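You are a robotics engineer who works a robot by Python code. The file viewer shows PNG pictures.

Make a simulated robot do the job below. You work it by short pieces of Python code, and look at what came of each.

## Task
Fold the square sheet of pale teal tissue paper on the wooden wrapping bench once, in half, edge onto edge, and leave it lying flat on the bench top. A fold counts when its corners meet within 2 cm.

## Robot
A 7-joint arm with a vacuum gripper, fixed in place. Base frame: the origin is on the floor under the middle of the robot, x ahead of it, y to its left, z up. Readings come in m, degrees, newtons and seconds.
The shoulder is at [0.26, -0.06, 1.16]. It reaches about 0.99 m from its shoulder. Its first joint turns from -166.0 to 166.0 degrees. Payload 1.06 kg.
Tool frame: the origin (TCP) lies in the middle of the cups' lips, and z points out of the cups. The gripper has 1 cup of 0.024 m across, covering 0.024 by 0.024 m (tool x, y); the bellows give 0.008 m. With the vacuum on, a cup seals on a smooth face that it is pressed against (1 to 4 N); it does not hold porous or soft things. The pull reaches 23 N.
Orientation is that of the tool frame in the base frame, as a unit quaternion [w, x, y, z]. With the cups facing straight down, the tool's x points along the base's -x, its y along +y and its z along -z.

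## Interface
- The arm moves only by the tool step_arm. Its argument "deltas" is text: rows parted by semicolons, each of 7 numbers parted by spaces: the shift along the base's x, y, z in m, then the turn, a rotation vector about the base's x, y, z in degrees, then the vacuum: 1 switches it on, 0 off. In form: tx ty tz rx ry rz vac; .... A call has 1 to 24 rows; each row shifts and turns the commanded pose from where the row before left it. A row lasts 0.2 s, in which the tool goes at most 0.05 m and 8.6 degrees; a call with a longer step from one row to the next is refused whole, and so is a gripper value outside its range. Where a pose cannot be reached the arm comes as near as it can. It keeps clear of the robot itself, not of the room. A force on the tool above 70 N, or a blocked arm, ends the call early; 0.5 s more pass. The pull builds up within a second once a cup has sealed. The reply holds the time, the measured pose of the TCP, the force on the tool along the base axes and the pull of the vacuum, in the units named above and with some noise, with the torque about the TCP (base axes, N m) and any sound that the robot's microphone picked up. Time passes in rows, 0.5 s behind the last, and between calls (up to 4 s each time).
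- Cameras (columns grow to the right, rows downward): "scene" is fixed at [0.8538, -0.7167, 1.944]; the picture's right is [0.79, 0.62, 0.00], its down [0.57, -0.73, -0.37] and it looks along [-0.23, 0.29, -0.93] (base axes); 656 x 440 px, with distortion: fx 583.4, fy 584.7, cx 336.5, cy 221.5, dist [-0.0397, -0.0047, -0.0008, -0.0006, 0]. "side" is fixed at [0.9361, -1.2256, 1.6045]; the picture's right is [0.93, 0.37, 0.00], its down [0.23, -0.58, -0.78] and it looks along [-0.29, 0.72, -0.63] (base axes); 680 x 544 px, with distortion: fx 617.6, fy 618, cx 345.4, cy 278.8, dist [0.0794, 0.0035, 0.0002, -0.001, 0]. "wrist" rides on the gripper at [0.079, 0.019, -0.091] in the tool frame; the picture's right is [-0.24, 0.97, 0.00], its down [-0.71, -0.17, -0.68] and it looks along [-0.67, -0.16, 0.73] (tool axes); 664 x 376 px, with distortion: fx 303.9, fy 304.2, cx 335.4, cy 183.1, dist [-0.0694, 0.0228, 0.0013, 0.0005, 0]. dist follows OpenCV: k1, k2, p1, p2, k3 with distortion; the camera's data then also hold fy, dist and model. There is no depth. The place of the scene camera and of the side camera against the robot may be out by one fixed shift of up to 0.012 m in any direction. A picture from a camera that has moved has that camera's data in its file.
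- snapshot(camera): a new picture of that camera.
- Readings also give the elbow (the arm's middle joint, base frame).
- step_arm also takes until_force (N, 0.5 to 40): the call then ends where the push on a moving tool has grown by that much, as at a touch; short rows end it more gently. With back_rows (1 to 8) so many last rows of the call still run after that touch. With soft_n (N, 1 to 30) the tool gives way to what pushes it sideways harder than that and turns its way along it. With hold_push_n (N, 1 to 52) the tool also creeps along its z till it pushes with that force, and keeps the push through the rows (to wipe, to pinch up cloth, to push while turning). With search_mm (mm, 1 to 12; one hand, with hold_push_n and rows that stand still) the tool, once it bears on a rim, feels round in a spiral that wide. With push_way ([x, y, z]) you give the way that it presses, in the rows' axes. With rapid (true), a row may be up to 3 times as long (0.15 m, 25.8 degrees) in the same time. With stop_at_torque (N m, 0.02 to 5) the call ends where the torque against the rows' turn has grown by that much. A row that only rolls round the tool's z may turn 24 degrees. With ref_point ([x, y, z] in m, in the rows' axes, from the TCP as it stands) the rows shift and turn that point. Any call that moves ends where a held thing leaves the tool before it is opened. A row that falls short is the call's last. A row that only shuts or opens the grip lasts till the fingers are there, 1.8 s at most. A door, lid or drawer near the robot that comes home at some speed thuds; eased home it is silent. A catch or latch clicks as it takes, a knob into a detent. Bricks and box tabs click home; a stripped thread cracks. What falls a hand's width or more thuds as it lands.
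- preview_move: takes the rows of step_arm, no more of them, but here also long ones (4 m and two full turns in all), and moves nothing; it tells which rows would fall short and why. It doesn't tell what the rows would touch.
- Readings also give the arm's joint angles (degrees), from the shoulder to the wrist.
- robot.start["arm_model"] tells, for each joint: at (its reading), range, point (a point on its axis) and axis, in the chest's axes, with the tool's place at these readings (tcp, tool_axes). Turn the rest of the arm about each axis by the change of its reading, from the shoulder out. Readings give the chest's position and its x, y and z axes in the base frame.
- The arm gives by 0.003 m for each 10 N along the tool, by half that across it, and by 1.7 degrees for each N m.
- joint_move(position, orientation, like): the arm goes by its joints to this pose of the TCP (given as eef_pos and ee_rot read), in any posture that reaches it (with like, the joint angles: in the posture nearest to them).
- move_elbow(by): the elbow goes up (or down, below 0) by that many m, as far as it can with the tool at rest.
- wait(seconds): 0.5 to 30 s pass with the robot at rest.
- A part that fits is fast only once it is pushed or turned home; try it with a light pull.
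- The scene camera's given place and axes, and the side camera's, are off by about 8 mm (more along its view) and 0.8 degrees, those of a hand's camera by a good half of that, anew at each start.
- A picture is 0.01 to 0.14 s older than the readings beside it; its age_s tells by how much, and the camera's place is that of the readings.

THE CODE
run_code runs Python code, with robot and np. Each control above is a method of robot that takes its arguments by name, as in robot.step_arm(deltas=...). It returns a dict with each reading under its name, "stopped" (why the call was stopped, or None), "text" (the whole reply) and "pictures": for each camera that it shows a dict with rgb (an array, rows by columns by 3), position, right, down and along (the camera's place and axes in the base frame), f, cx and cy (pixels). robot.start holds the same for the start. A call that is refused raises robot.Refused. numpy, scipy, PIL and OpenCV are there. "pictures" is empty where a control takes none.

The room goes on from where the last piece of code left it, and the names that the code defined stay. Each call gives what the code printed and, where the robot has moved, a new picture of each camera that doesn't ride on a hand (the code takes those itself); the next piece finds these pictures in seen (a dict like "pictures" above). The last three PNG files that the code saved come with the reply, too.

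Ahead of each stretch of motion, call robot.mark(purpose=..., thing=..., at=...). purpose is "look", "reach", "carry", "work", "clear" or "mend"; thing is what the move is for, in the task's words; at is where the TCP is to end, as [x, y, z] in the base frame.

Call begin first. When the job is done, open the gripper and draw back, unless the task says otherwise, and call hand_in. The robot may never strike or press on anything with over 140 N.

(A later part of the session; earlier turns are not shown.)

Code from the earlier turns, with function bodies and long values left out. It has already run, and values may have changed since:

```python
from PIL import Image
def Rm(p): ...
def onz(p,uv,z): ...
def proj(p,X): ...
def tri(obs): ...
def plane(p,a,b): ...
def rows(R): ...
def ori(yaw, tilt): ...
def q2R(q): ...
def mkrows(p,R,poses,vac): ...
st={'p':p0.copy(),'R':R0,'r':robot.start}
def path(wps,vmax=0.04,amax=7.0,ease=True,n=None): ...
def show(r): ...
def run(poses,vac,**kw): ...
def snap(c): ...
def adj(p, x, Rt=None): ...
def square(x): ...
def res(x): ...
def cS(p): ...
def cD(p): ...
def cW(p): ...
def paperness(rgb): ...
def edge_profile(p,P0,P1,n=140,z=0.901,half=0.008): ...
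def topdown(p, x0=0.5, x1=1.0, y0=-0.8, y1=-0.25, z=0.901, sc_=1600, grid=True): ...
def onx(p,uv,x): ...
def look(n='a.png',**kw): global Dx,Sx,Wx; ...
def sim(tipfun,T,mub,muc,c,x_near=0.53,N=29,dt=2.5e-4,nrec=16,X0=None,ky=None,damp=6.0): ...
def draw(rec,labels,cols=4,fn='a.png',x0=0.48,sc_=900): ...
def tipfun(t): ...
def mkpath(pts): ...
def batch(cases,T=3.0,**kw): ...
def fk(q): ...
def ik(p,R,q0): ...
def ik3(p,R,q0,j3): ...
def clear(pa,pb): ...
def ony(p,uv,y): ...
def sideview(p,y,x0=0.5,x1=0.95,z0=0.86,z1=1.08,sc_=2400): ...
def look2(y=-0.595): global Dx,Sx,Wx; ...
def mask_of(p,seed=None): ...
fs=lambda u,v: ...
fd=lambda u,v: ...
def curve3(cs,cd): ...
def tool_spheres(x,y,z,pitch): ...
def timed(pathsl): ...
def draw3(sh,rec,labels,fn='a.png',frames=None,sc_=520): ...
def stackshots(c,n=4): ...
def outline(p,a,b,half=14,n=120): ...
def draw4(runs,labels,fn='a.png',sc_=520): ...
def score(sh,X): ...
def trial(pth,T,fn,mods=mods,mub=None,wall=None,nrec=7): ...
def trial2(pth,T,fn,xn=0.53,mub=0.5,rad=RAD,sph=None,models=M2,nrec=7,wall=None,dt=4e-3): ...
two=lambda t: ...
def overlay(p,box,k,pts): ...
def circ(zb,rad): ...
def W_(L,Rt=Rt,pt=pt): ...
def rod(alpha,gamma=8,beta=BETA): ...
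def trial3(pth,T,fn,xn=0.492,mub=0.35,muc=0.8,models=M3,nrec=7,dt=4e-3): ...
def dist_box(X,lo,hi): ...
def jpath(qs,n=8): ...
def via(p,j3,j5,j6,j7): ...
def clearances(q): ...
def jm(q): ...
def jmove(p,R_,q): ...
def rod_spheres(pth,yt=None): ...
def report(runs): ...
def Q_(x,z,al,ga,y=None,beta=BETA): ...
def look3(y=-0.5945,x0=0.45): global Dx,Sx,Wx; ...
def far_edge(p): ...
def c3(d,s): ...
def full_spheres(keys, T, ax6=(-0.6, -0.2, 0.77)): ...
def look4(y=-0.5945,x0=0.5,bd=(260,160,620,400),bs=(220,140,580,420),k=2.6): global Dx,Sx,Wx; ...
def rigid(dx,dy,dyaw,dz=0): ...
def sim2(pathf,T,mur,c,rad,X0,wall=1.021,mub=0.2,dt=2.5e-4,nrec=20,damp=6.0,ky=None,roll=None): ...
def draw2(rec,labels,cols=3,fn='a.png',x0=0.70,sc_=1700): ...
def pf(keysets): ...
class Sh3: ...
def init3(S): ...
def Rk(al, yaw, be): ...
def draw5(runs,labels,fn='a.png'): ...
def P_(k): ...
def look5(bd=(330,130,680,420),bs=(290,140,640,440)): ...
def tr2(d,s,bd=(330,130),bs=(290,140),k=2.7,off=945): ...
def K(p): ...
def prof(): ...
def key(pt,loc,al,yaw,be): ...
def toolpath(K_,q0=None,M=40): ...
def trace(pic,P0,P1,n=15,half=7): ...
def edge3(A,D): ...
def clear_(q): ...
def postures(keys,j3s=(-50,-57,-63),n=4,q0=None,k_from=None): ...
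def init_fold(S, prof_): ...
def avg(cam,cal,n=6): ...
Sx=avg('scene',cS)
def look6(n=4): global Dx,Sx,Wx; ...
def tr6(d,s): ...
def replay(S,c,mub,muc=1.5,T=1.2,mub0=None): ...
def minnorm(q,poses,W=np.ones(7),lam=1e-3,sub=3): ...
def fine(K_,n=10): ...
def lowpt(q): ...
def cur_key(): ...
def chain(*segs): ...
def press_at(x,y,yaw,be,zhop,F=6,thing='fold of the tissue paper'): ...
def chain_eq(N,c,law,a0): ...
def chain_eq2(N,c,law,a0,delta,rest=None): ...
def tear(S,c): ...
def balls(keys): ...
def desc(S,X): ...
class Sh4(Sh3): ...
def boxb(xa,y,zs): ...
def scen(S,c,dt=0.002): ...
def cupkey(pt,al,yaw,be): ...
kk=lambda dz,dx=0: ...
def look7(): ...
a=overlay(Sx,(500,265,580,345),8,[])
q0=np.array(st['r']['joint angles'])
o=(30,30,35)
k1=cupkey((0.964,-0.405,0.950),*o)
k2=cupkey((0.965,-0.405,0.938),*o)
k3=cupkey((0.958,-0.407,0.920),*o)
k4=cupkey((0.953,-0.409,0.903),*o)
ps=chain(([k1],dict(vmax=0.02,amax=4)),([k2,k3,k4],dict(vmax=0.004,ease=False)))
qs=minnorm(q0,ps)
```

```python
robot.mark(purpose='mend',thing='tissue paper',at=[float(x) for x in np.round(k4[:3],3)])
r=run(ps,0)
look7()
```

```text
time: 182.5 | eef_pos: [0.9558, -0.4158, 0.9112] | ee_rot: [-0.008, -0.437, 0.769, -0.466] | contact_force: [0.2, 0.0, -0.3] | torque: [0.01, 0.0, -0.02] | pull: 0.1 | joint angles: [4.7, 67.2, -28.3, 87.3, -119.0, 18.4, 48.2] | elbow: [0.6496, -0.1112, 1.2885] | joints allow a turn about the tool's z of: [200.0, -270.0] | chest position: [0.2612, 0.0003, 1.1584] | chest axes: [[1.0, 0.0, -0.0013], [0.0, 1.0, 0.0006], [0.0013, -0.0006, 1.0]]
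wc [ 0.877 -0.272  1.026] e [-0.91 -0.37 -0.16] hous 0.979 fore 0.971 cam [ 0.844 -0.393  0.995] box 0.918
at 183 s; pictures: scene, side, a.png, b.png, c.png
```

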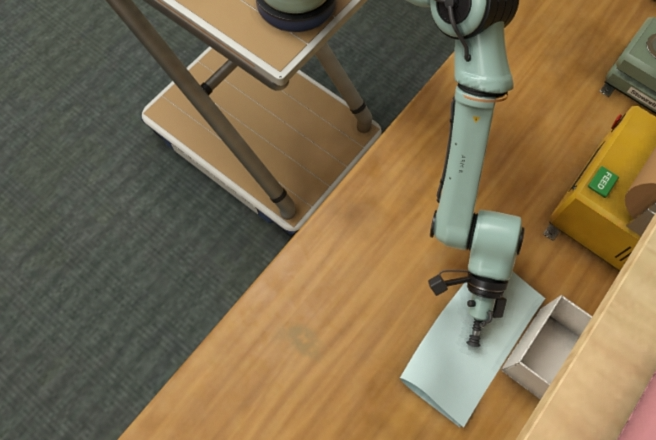

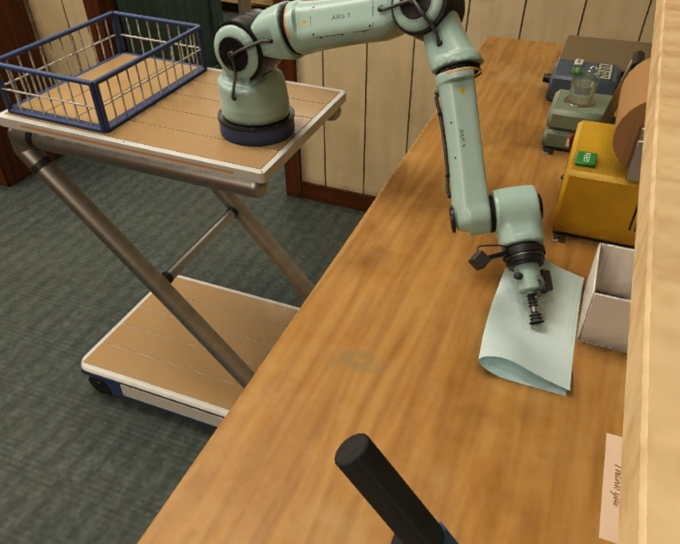

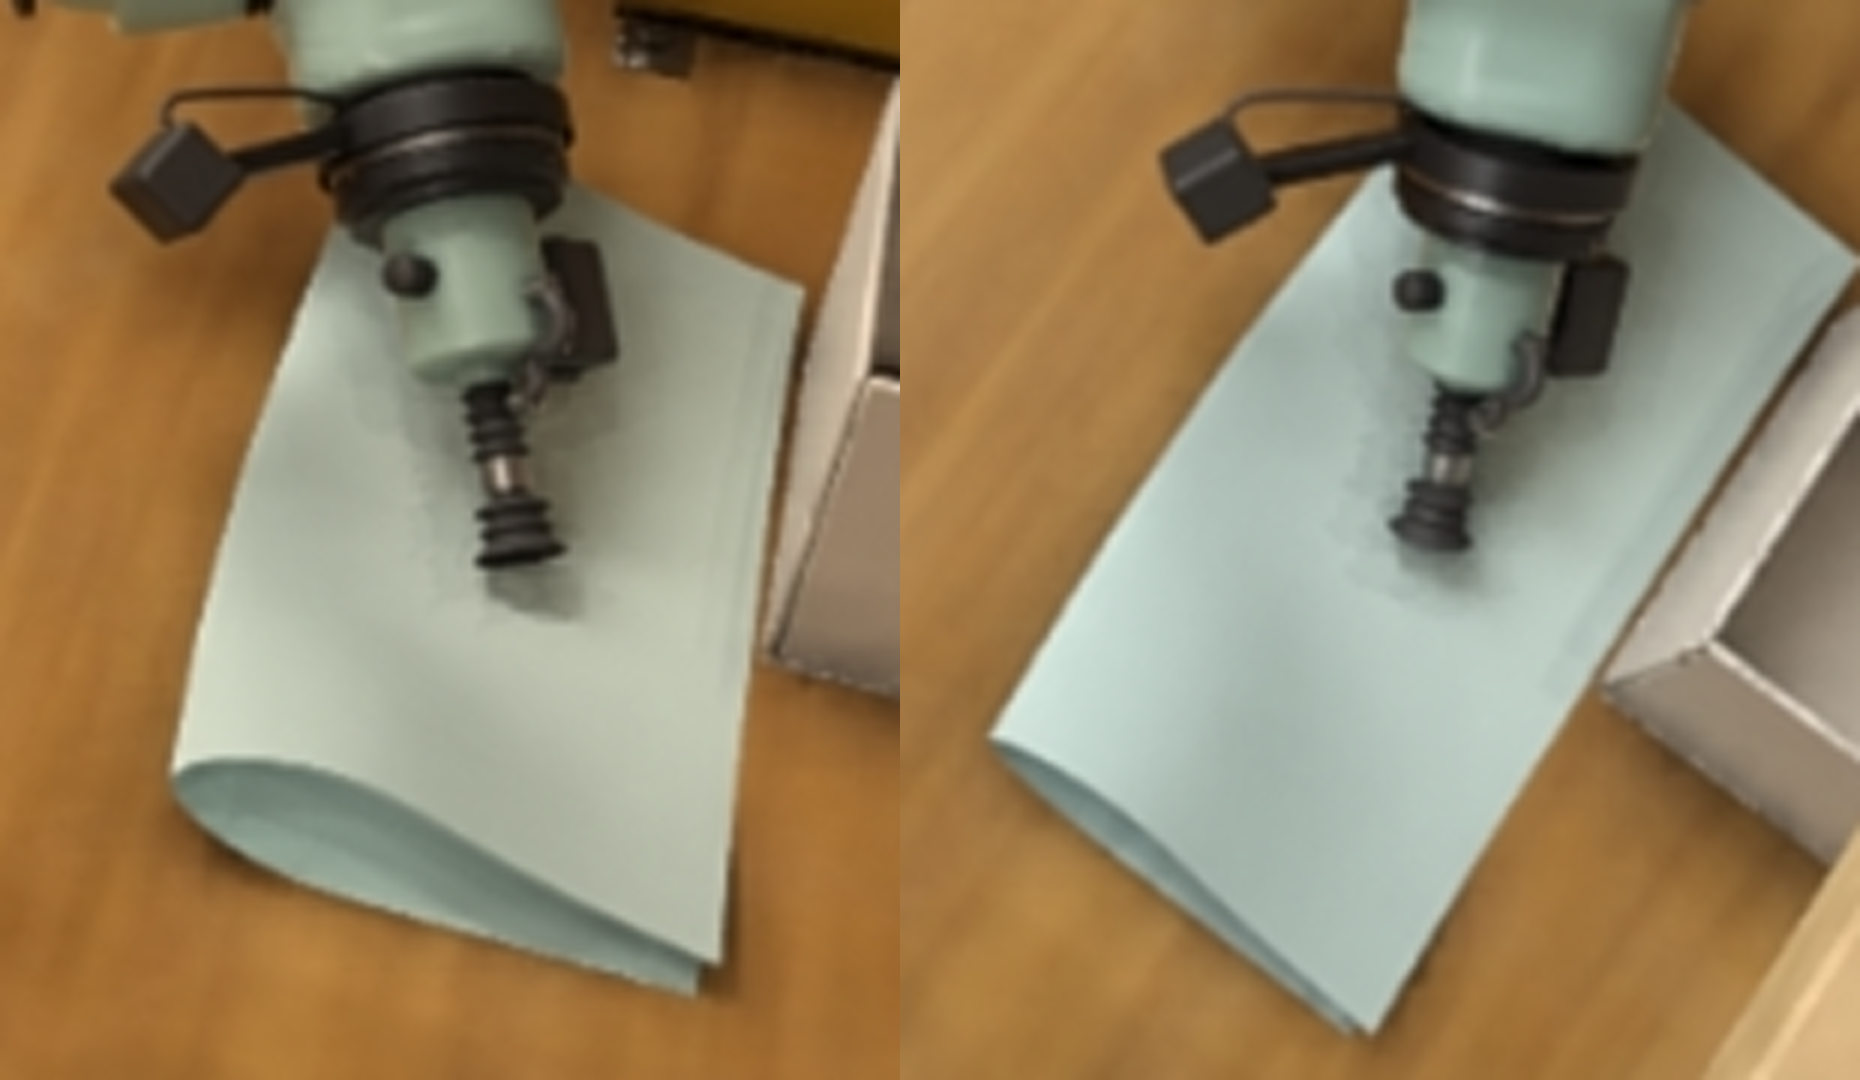

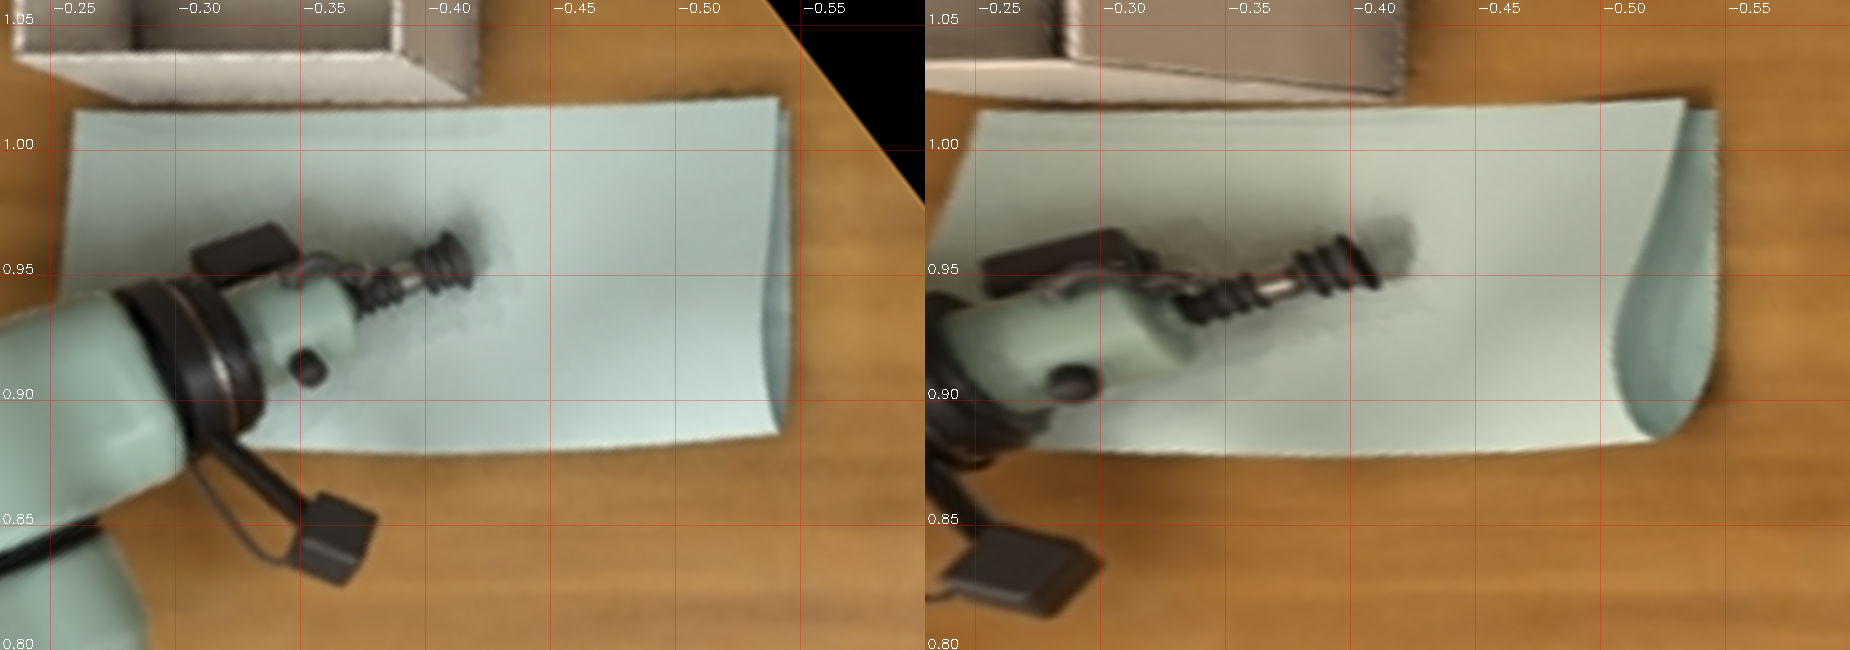

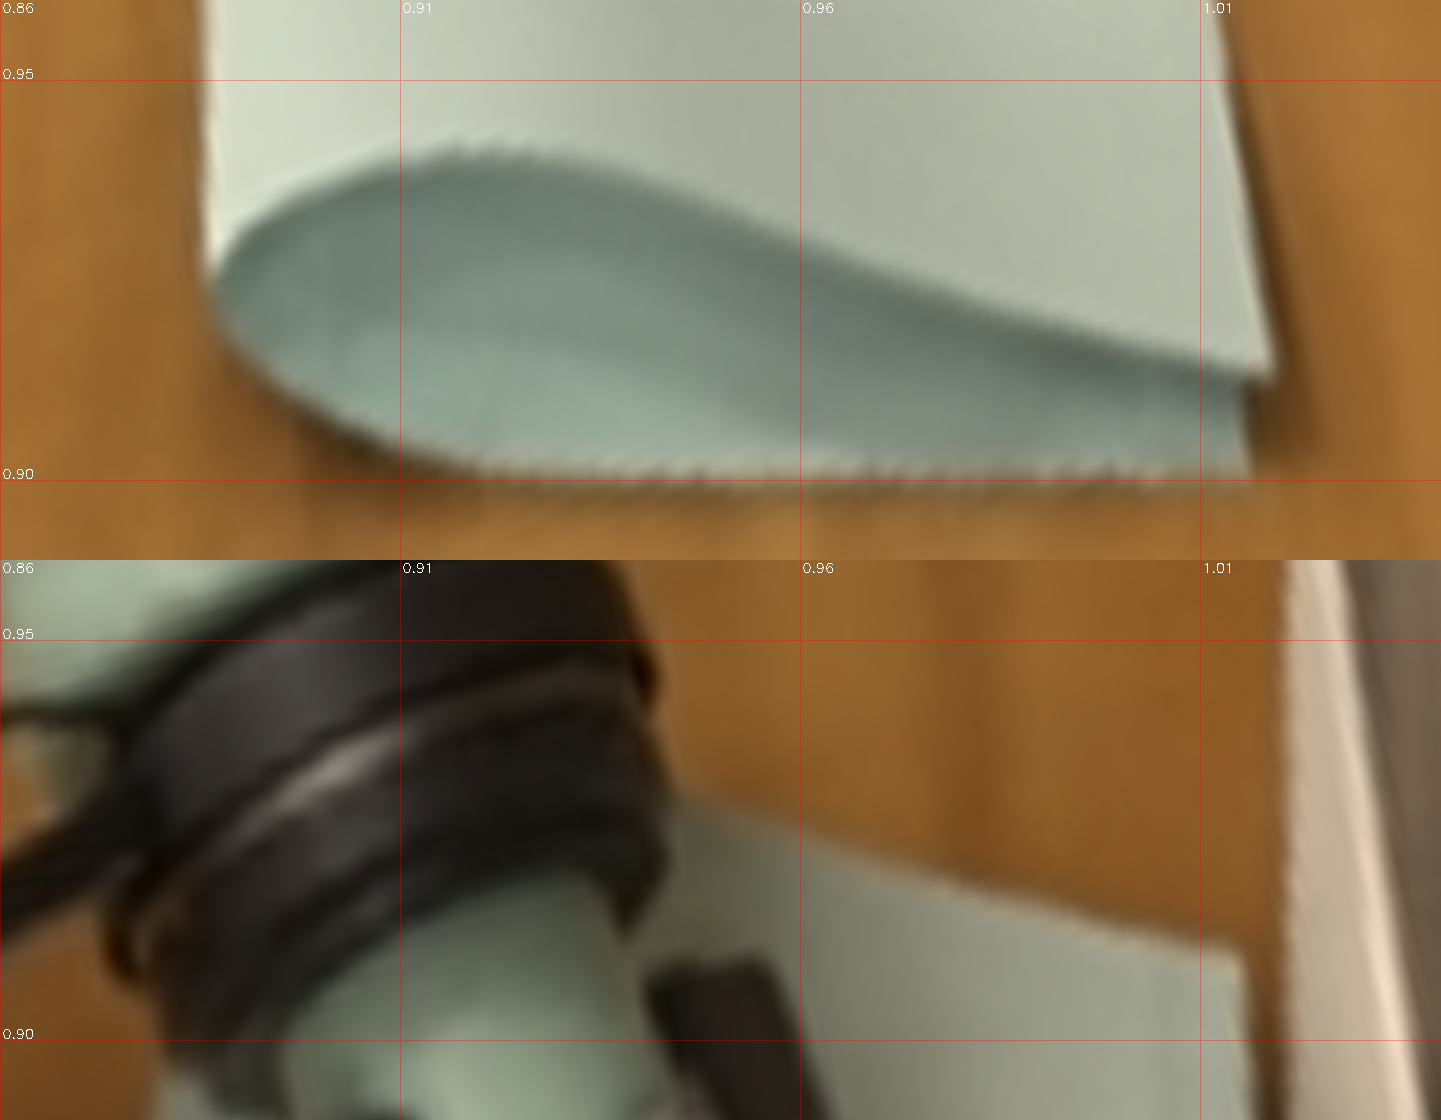

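```python
k5=cupkey((0.954,-0.409,0.930),*o);k6=cupkey((0.935,-0.408,0.985),*o)
ps=chain(([k5],dict(vmax=0.0025,ease=False)),([k6],dict(vmax=0.012,ease=True)))
print(len(ps))
qs=minnorm(np.array(st['r']['joint angles']),ps);print(qs[-1].round(1),clear_(qs[-1]))
robot.mark(purpose='clear',thing='tissue paper',at=[float(x) for x in np.round(k6[:3],3)])
r=run(ps,0)
look7()
```

```text
18
[   3.9   57.   -29.7   94.4 -122.    15.6   46.3] wc [ 0.857 -0.273  1.108] e [-0.91 -0.37 -0.19] hous 1.060 fore 1.050 cam [ 0.827 -0.394  1.076] box 1.000
time: 186.8 | eef_pos: [0.9388, -0.414, 0.9926] | ee_rot: [-0.007, -0.436, 0.77, -0.466] | contact_force: [0.2, 0.0, -0.2] | torque: [-0.02, 0.01, 0.02] | pull: 0.0 | joint angles: [3.1, 57.4, -30.0, 94.4, -118.1, 16.6, 43.6] | elbow: [0.6227, -0.099, 1.351] | joints allow a turn about the tool's z of: [200.0, -270.0] | chest position: [0.2612, 0.0004, 1.1584] | chest axes: [[1.0, 0.0, -0.0013], [0.0, 1.0, 0.0006], [0.0013, -0.0006, 1.0]]
wc [ 0.86  -0.271  1.107] e [-0.92 -0.33 -0.23] hous 1.058 fore 1.046 cam [ 0.827 -0.392  1.076] box 0.999
at 187 s; pictures: scene, side, a.png, b.png, c.png
```

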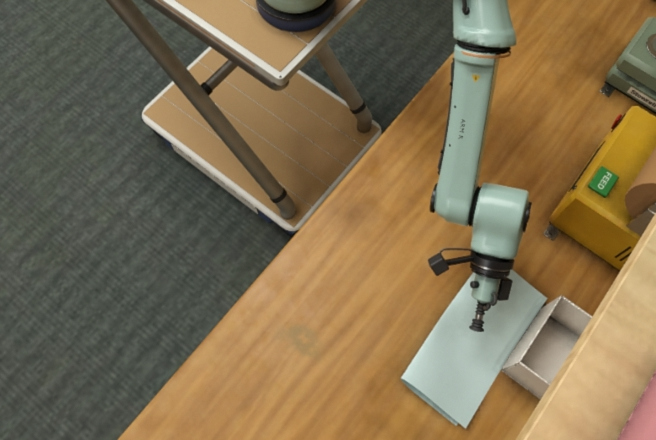

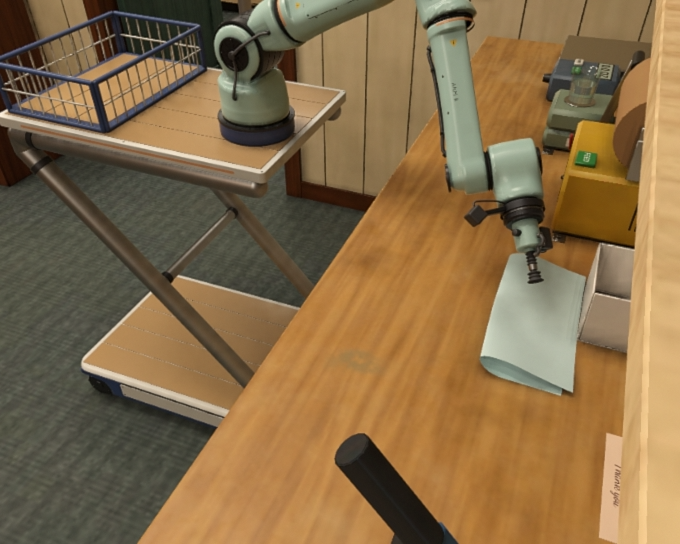

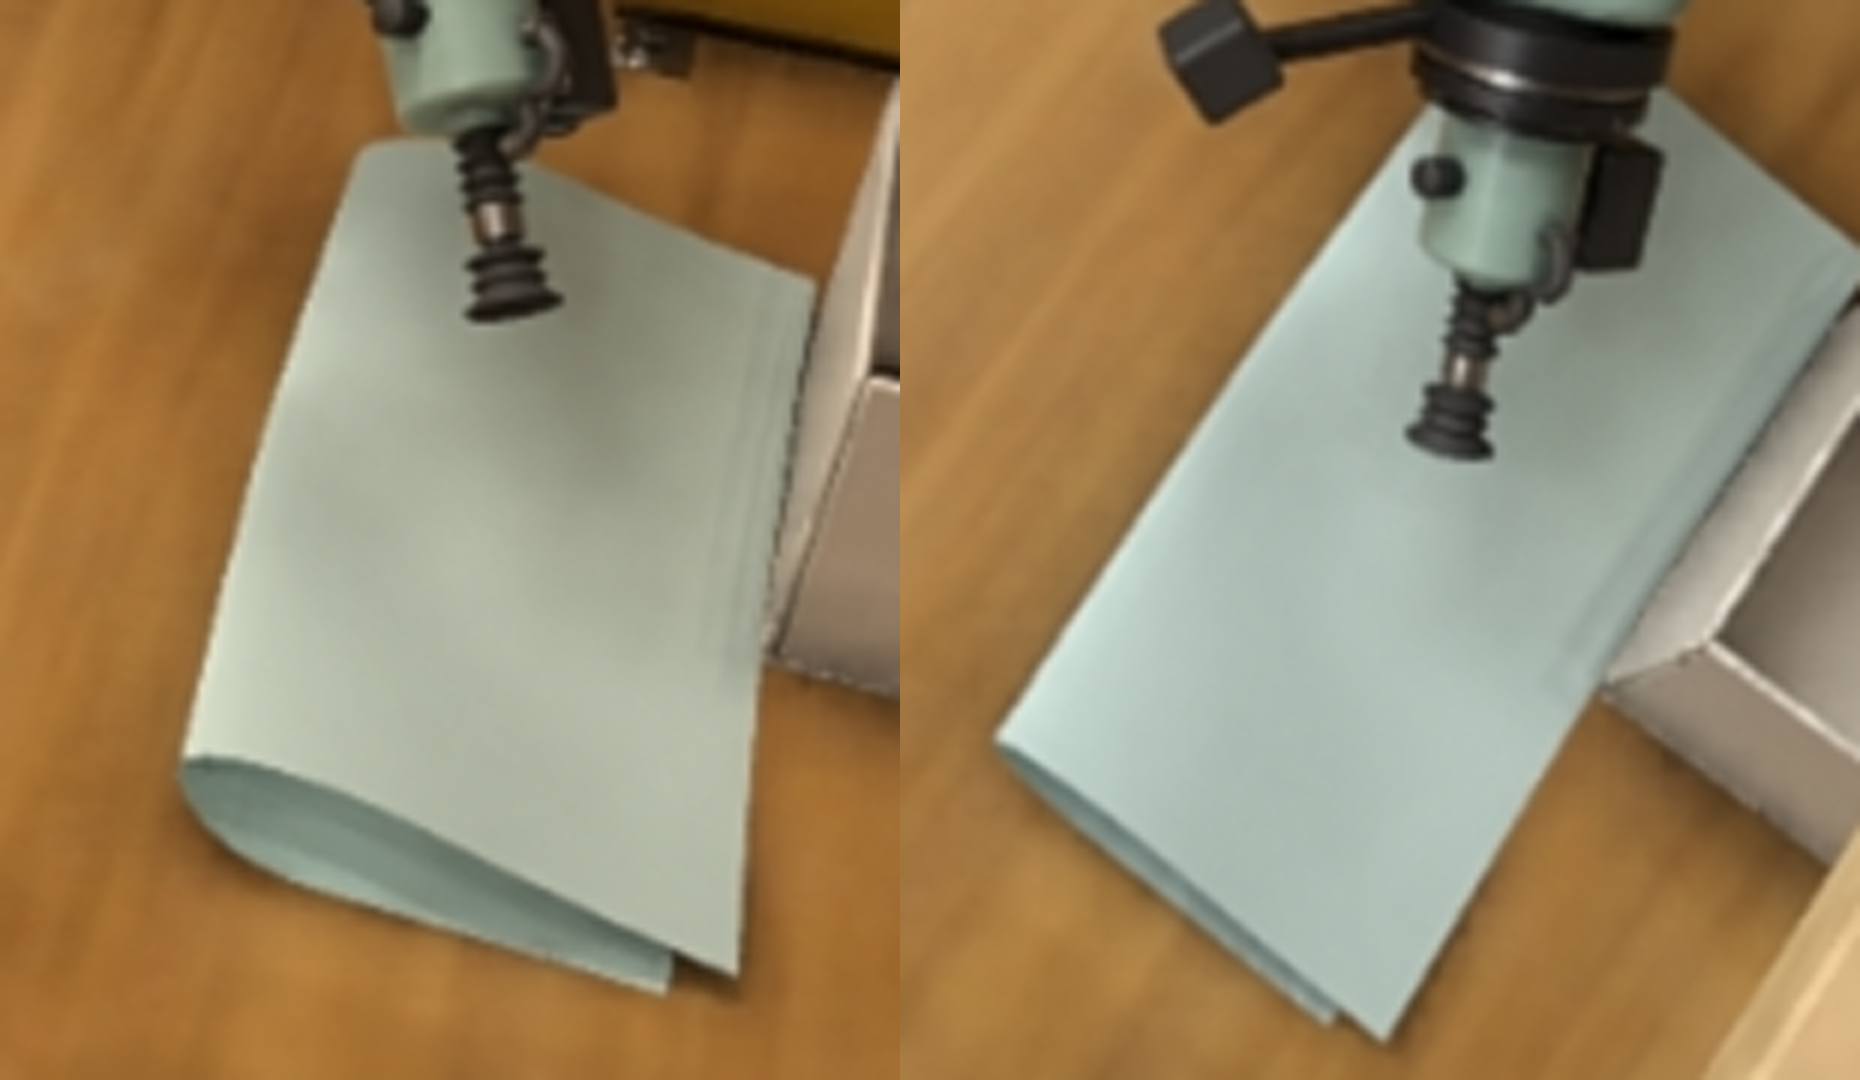

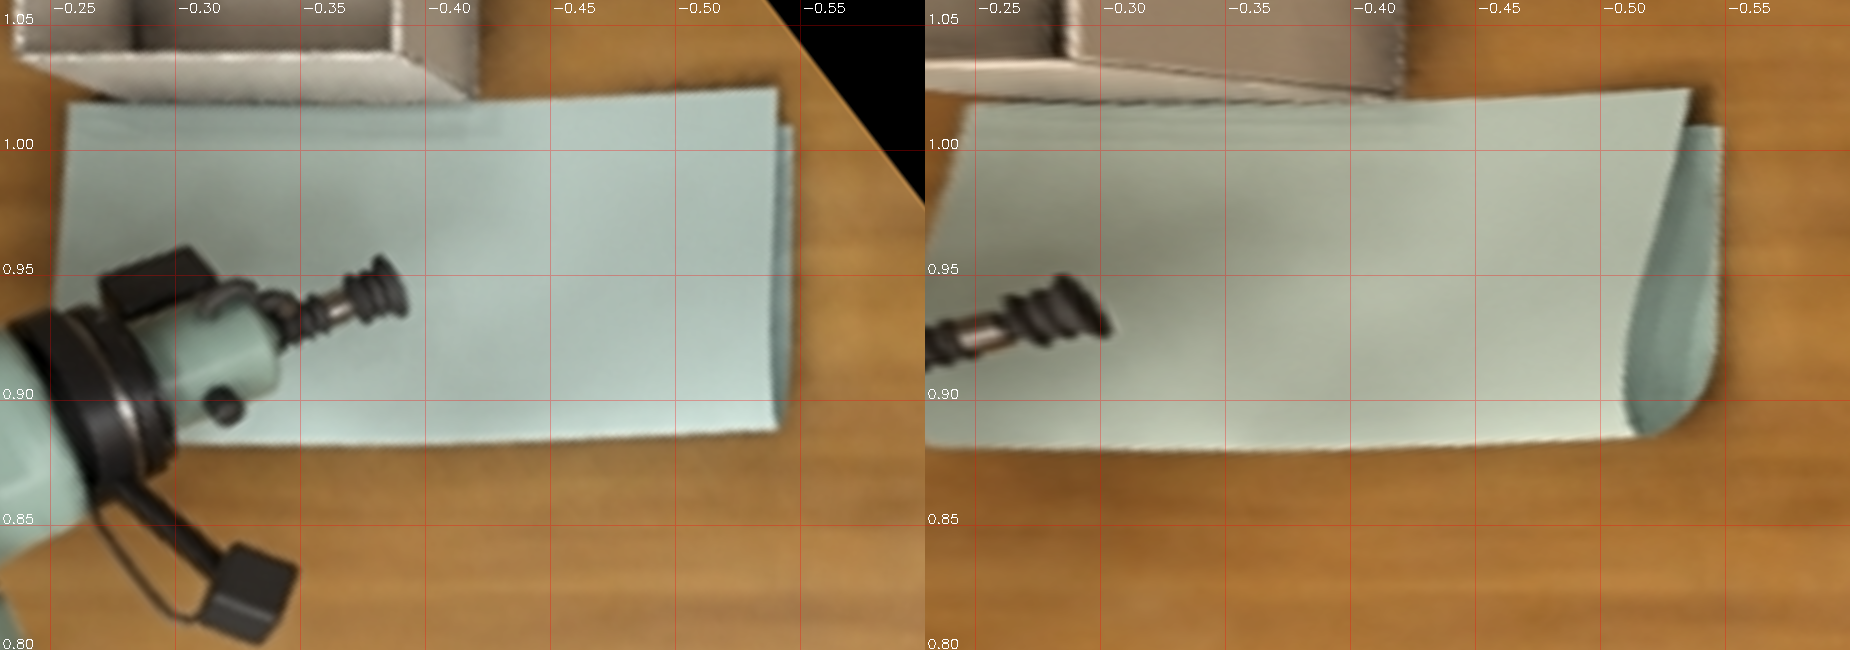

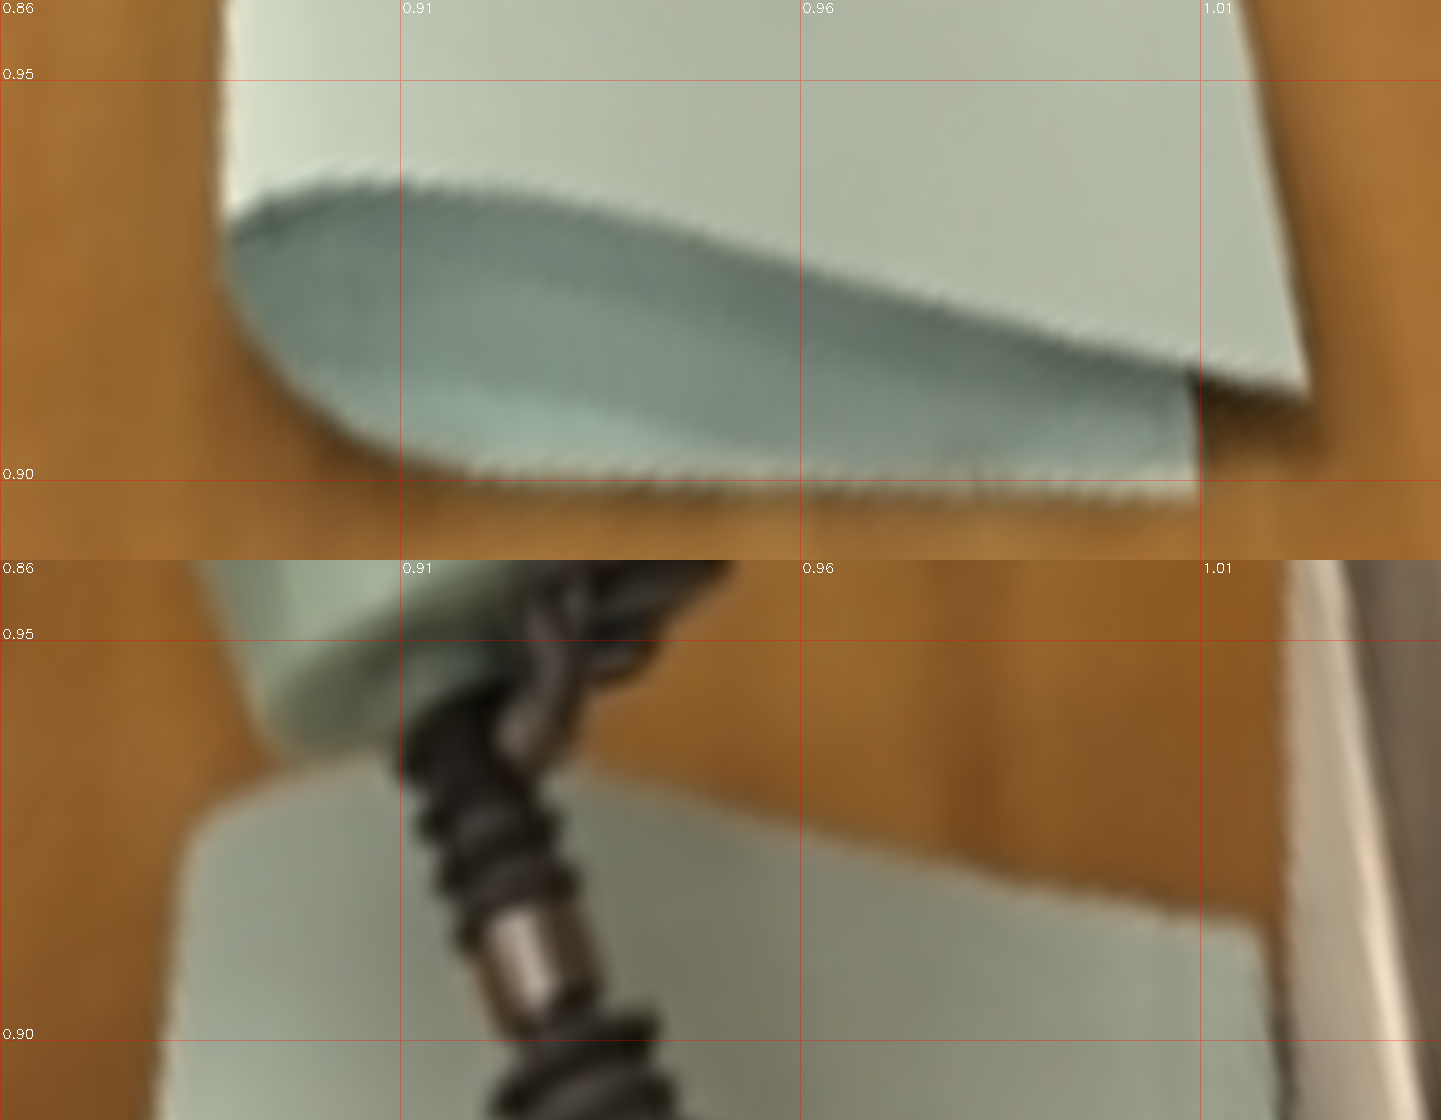

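```python
look7()
Image.fromarray(Wx['rgb']).resize((1328,752),Image.BICUBIC).save('b.png')
print(tr6((667,995),(1332,1025)),tr6((738,977),(1384,1043)))
```

```text
wc [ 0.86  -0.271  1.107] e [-0.92 -0.33 -0.23] hous 1.058 fore 1.046 cam [ 0.827 -0.392  1.076] box 0.999
(array([ 1.01068639, -0.54547968,  0.89787764]), [array([0.3, 0. ]), array([-0.2, -0.2])]) (array([ 1.02427944, -0.5418629 ,  0.90676583]), [array([-0., -0.]), array([0., 0.])])
at 187 s; pictures: a.png, c.png, b.png
```

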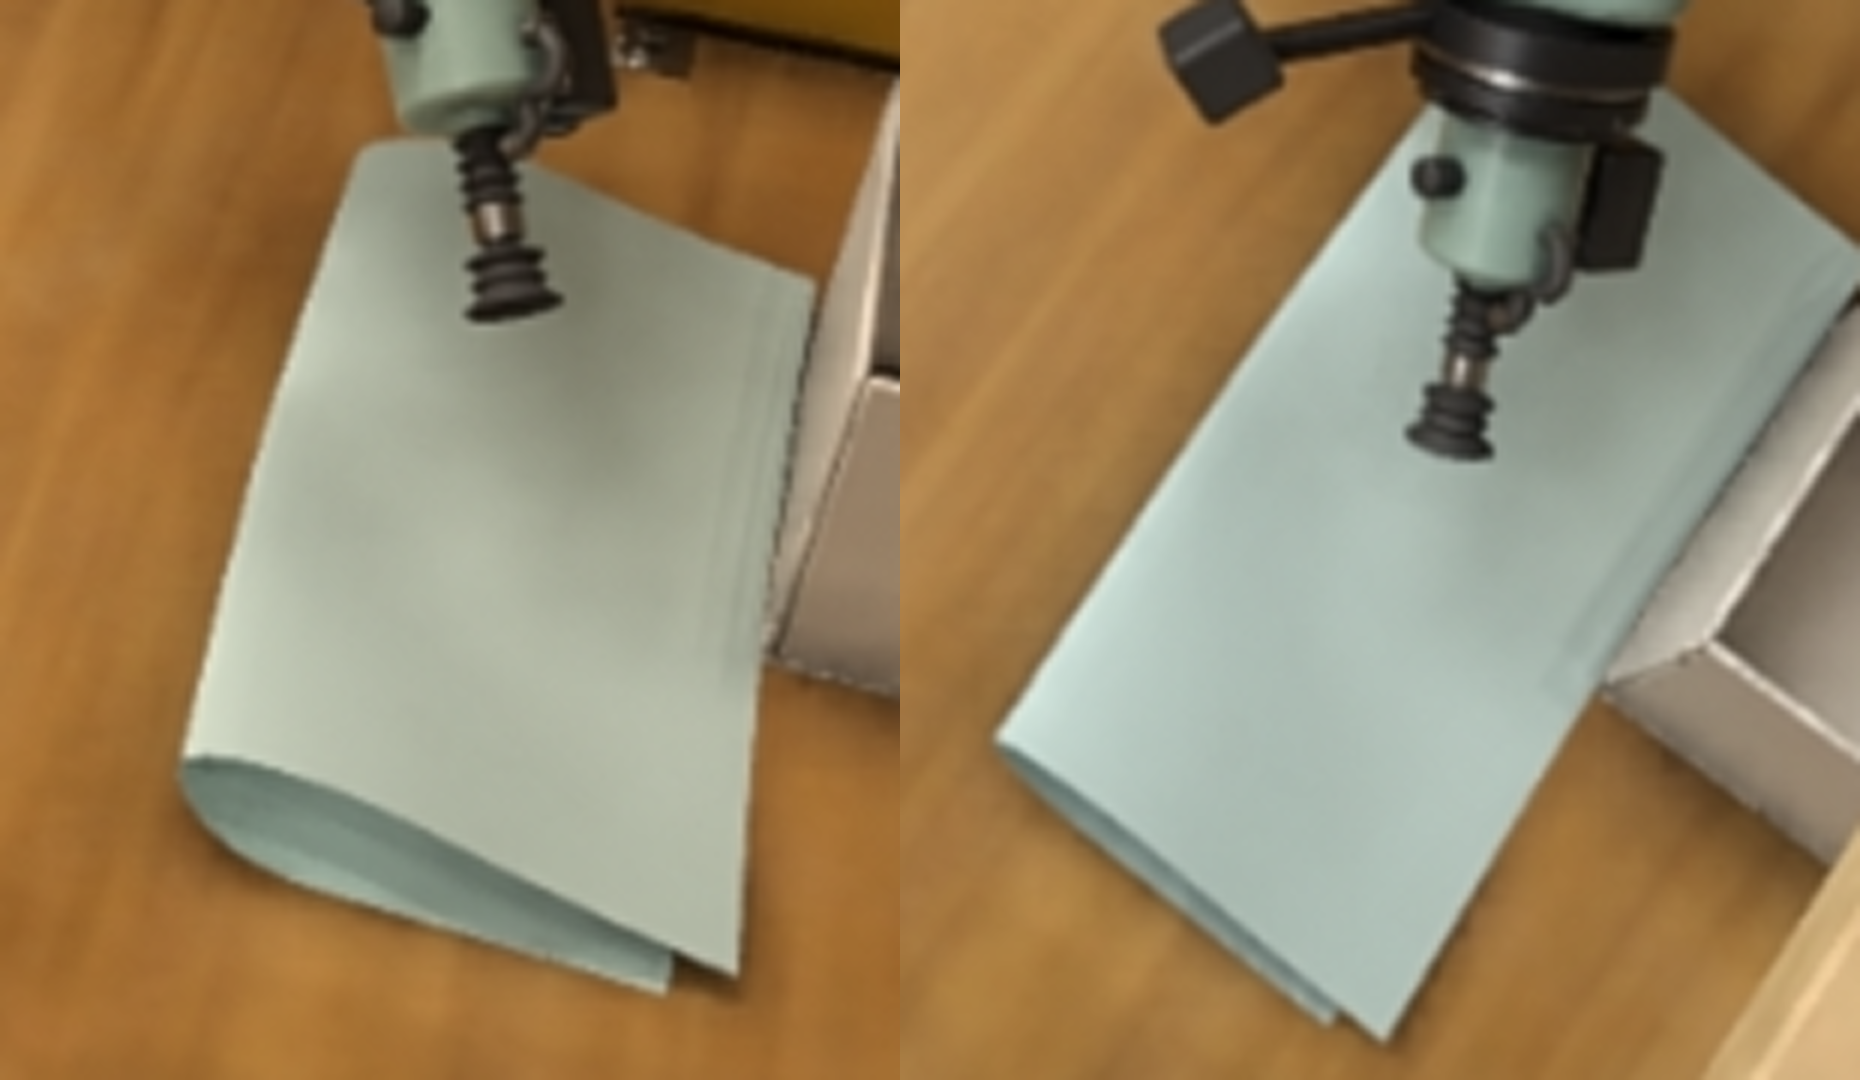

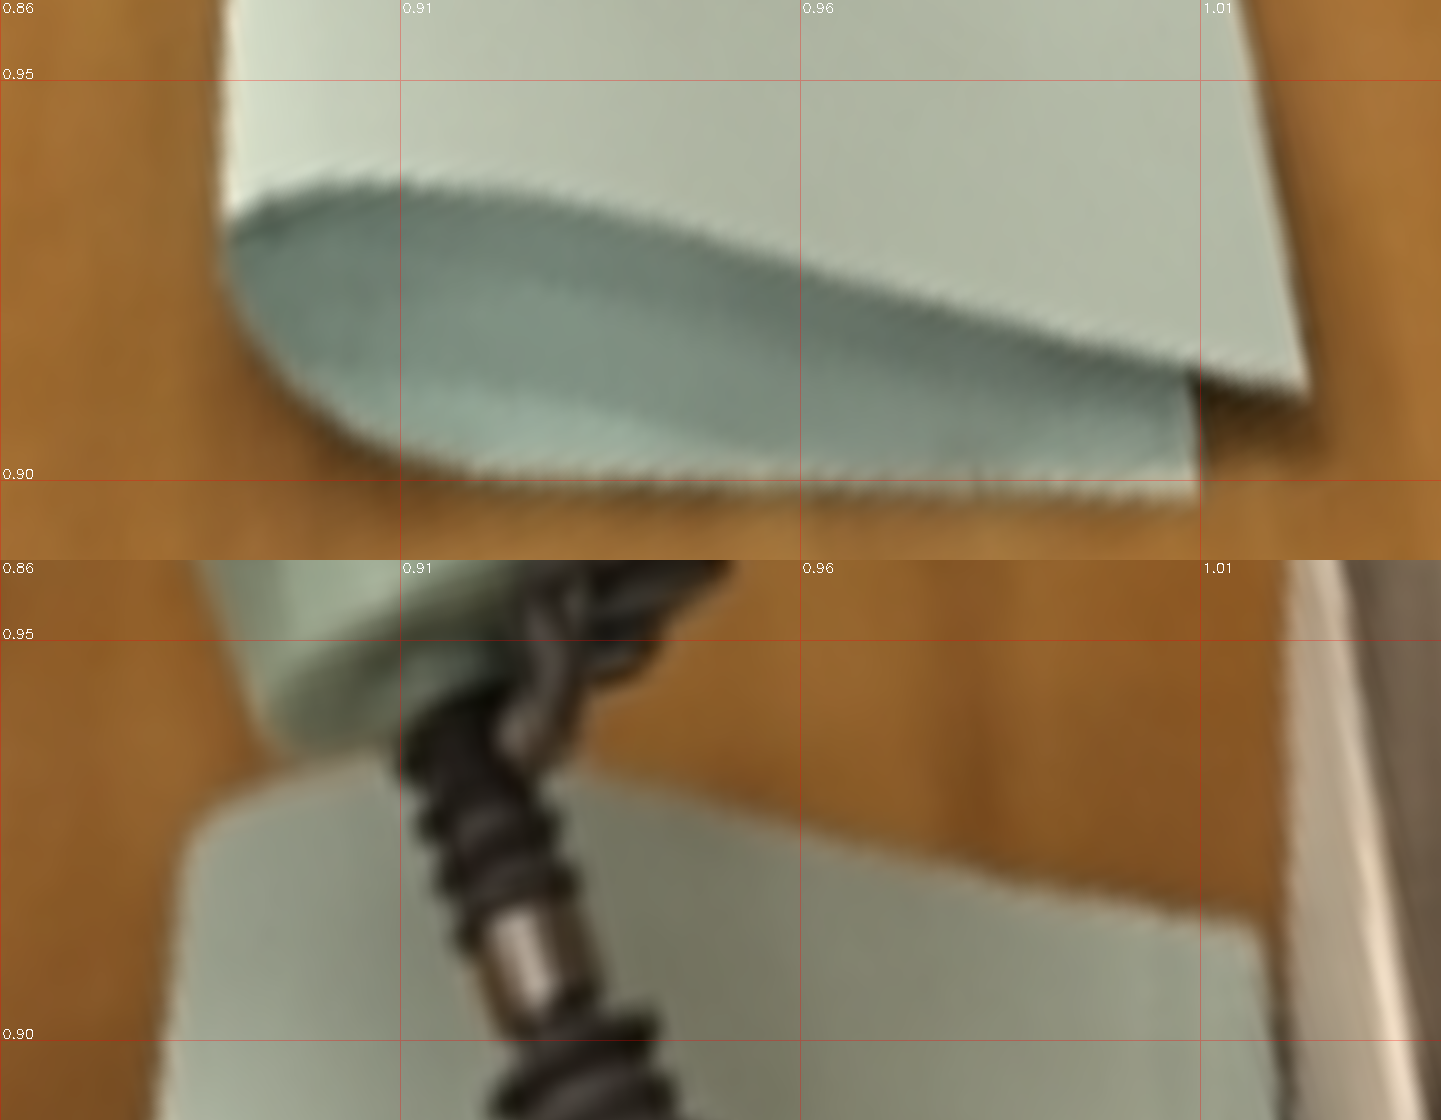

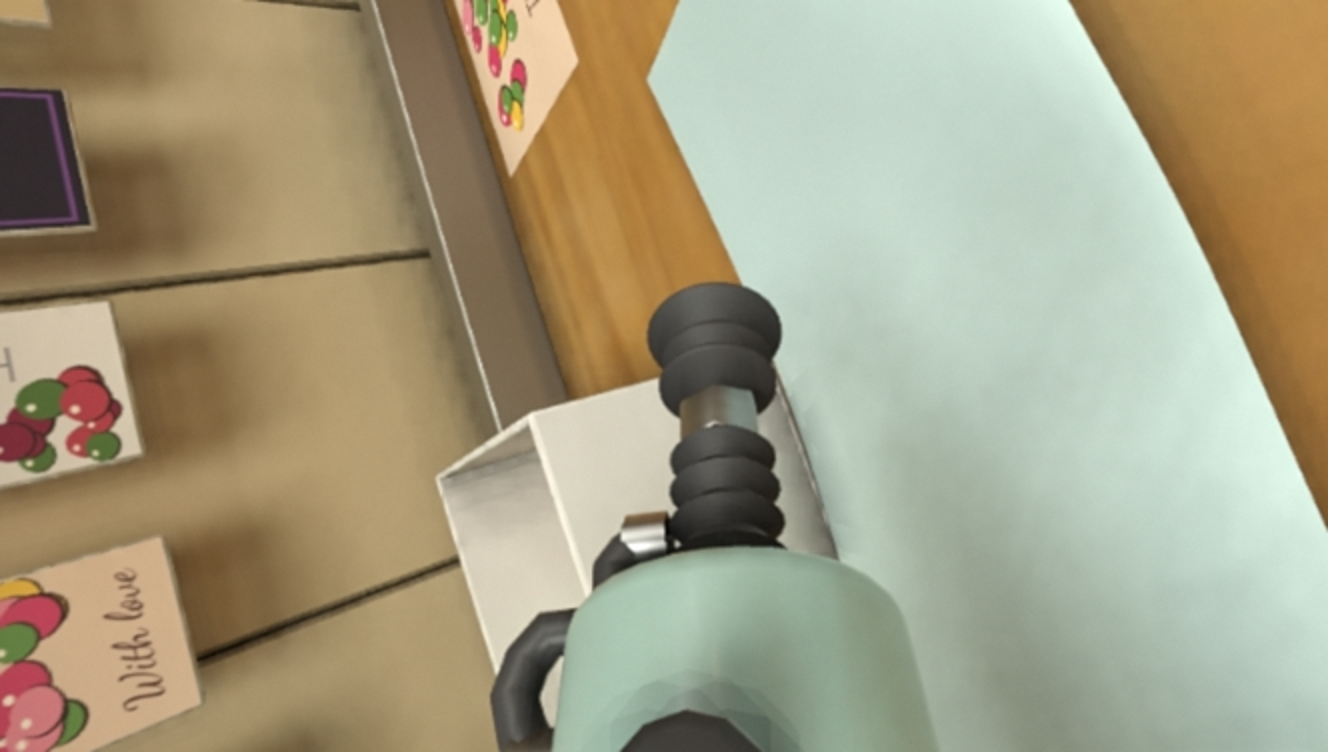

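```python
r=robot.wait(seconds=2);st['r']=r
look7()
```

```text
wc [ 0.86  -0.272  1.108] e [-0.92 -0.32 -0.23] hous 1.058 fore 1.047 cam [ 0.827 -0.392  1.077] box 1.000
at 189 s; pictures: scene, side, a.png, b.png, c.png
```

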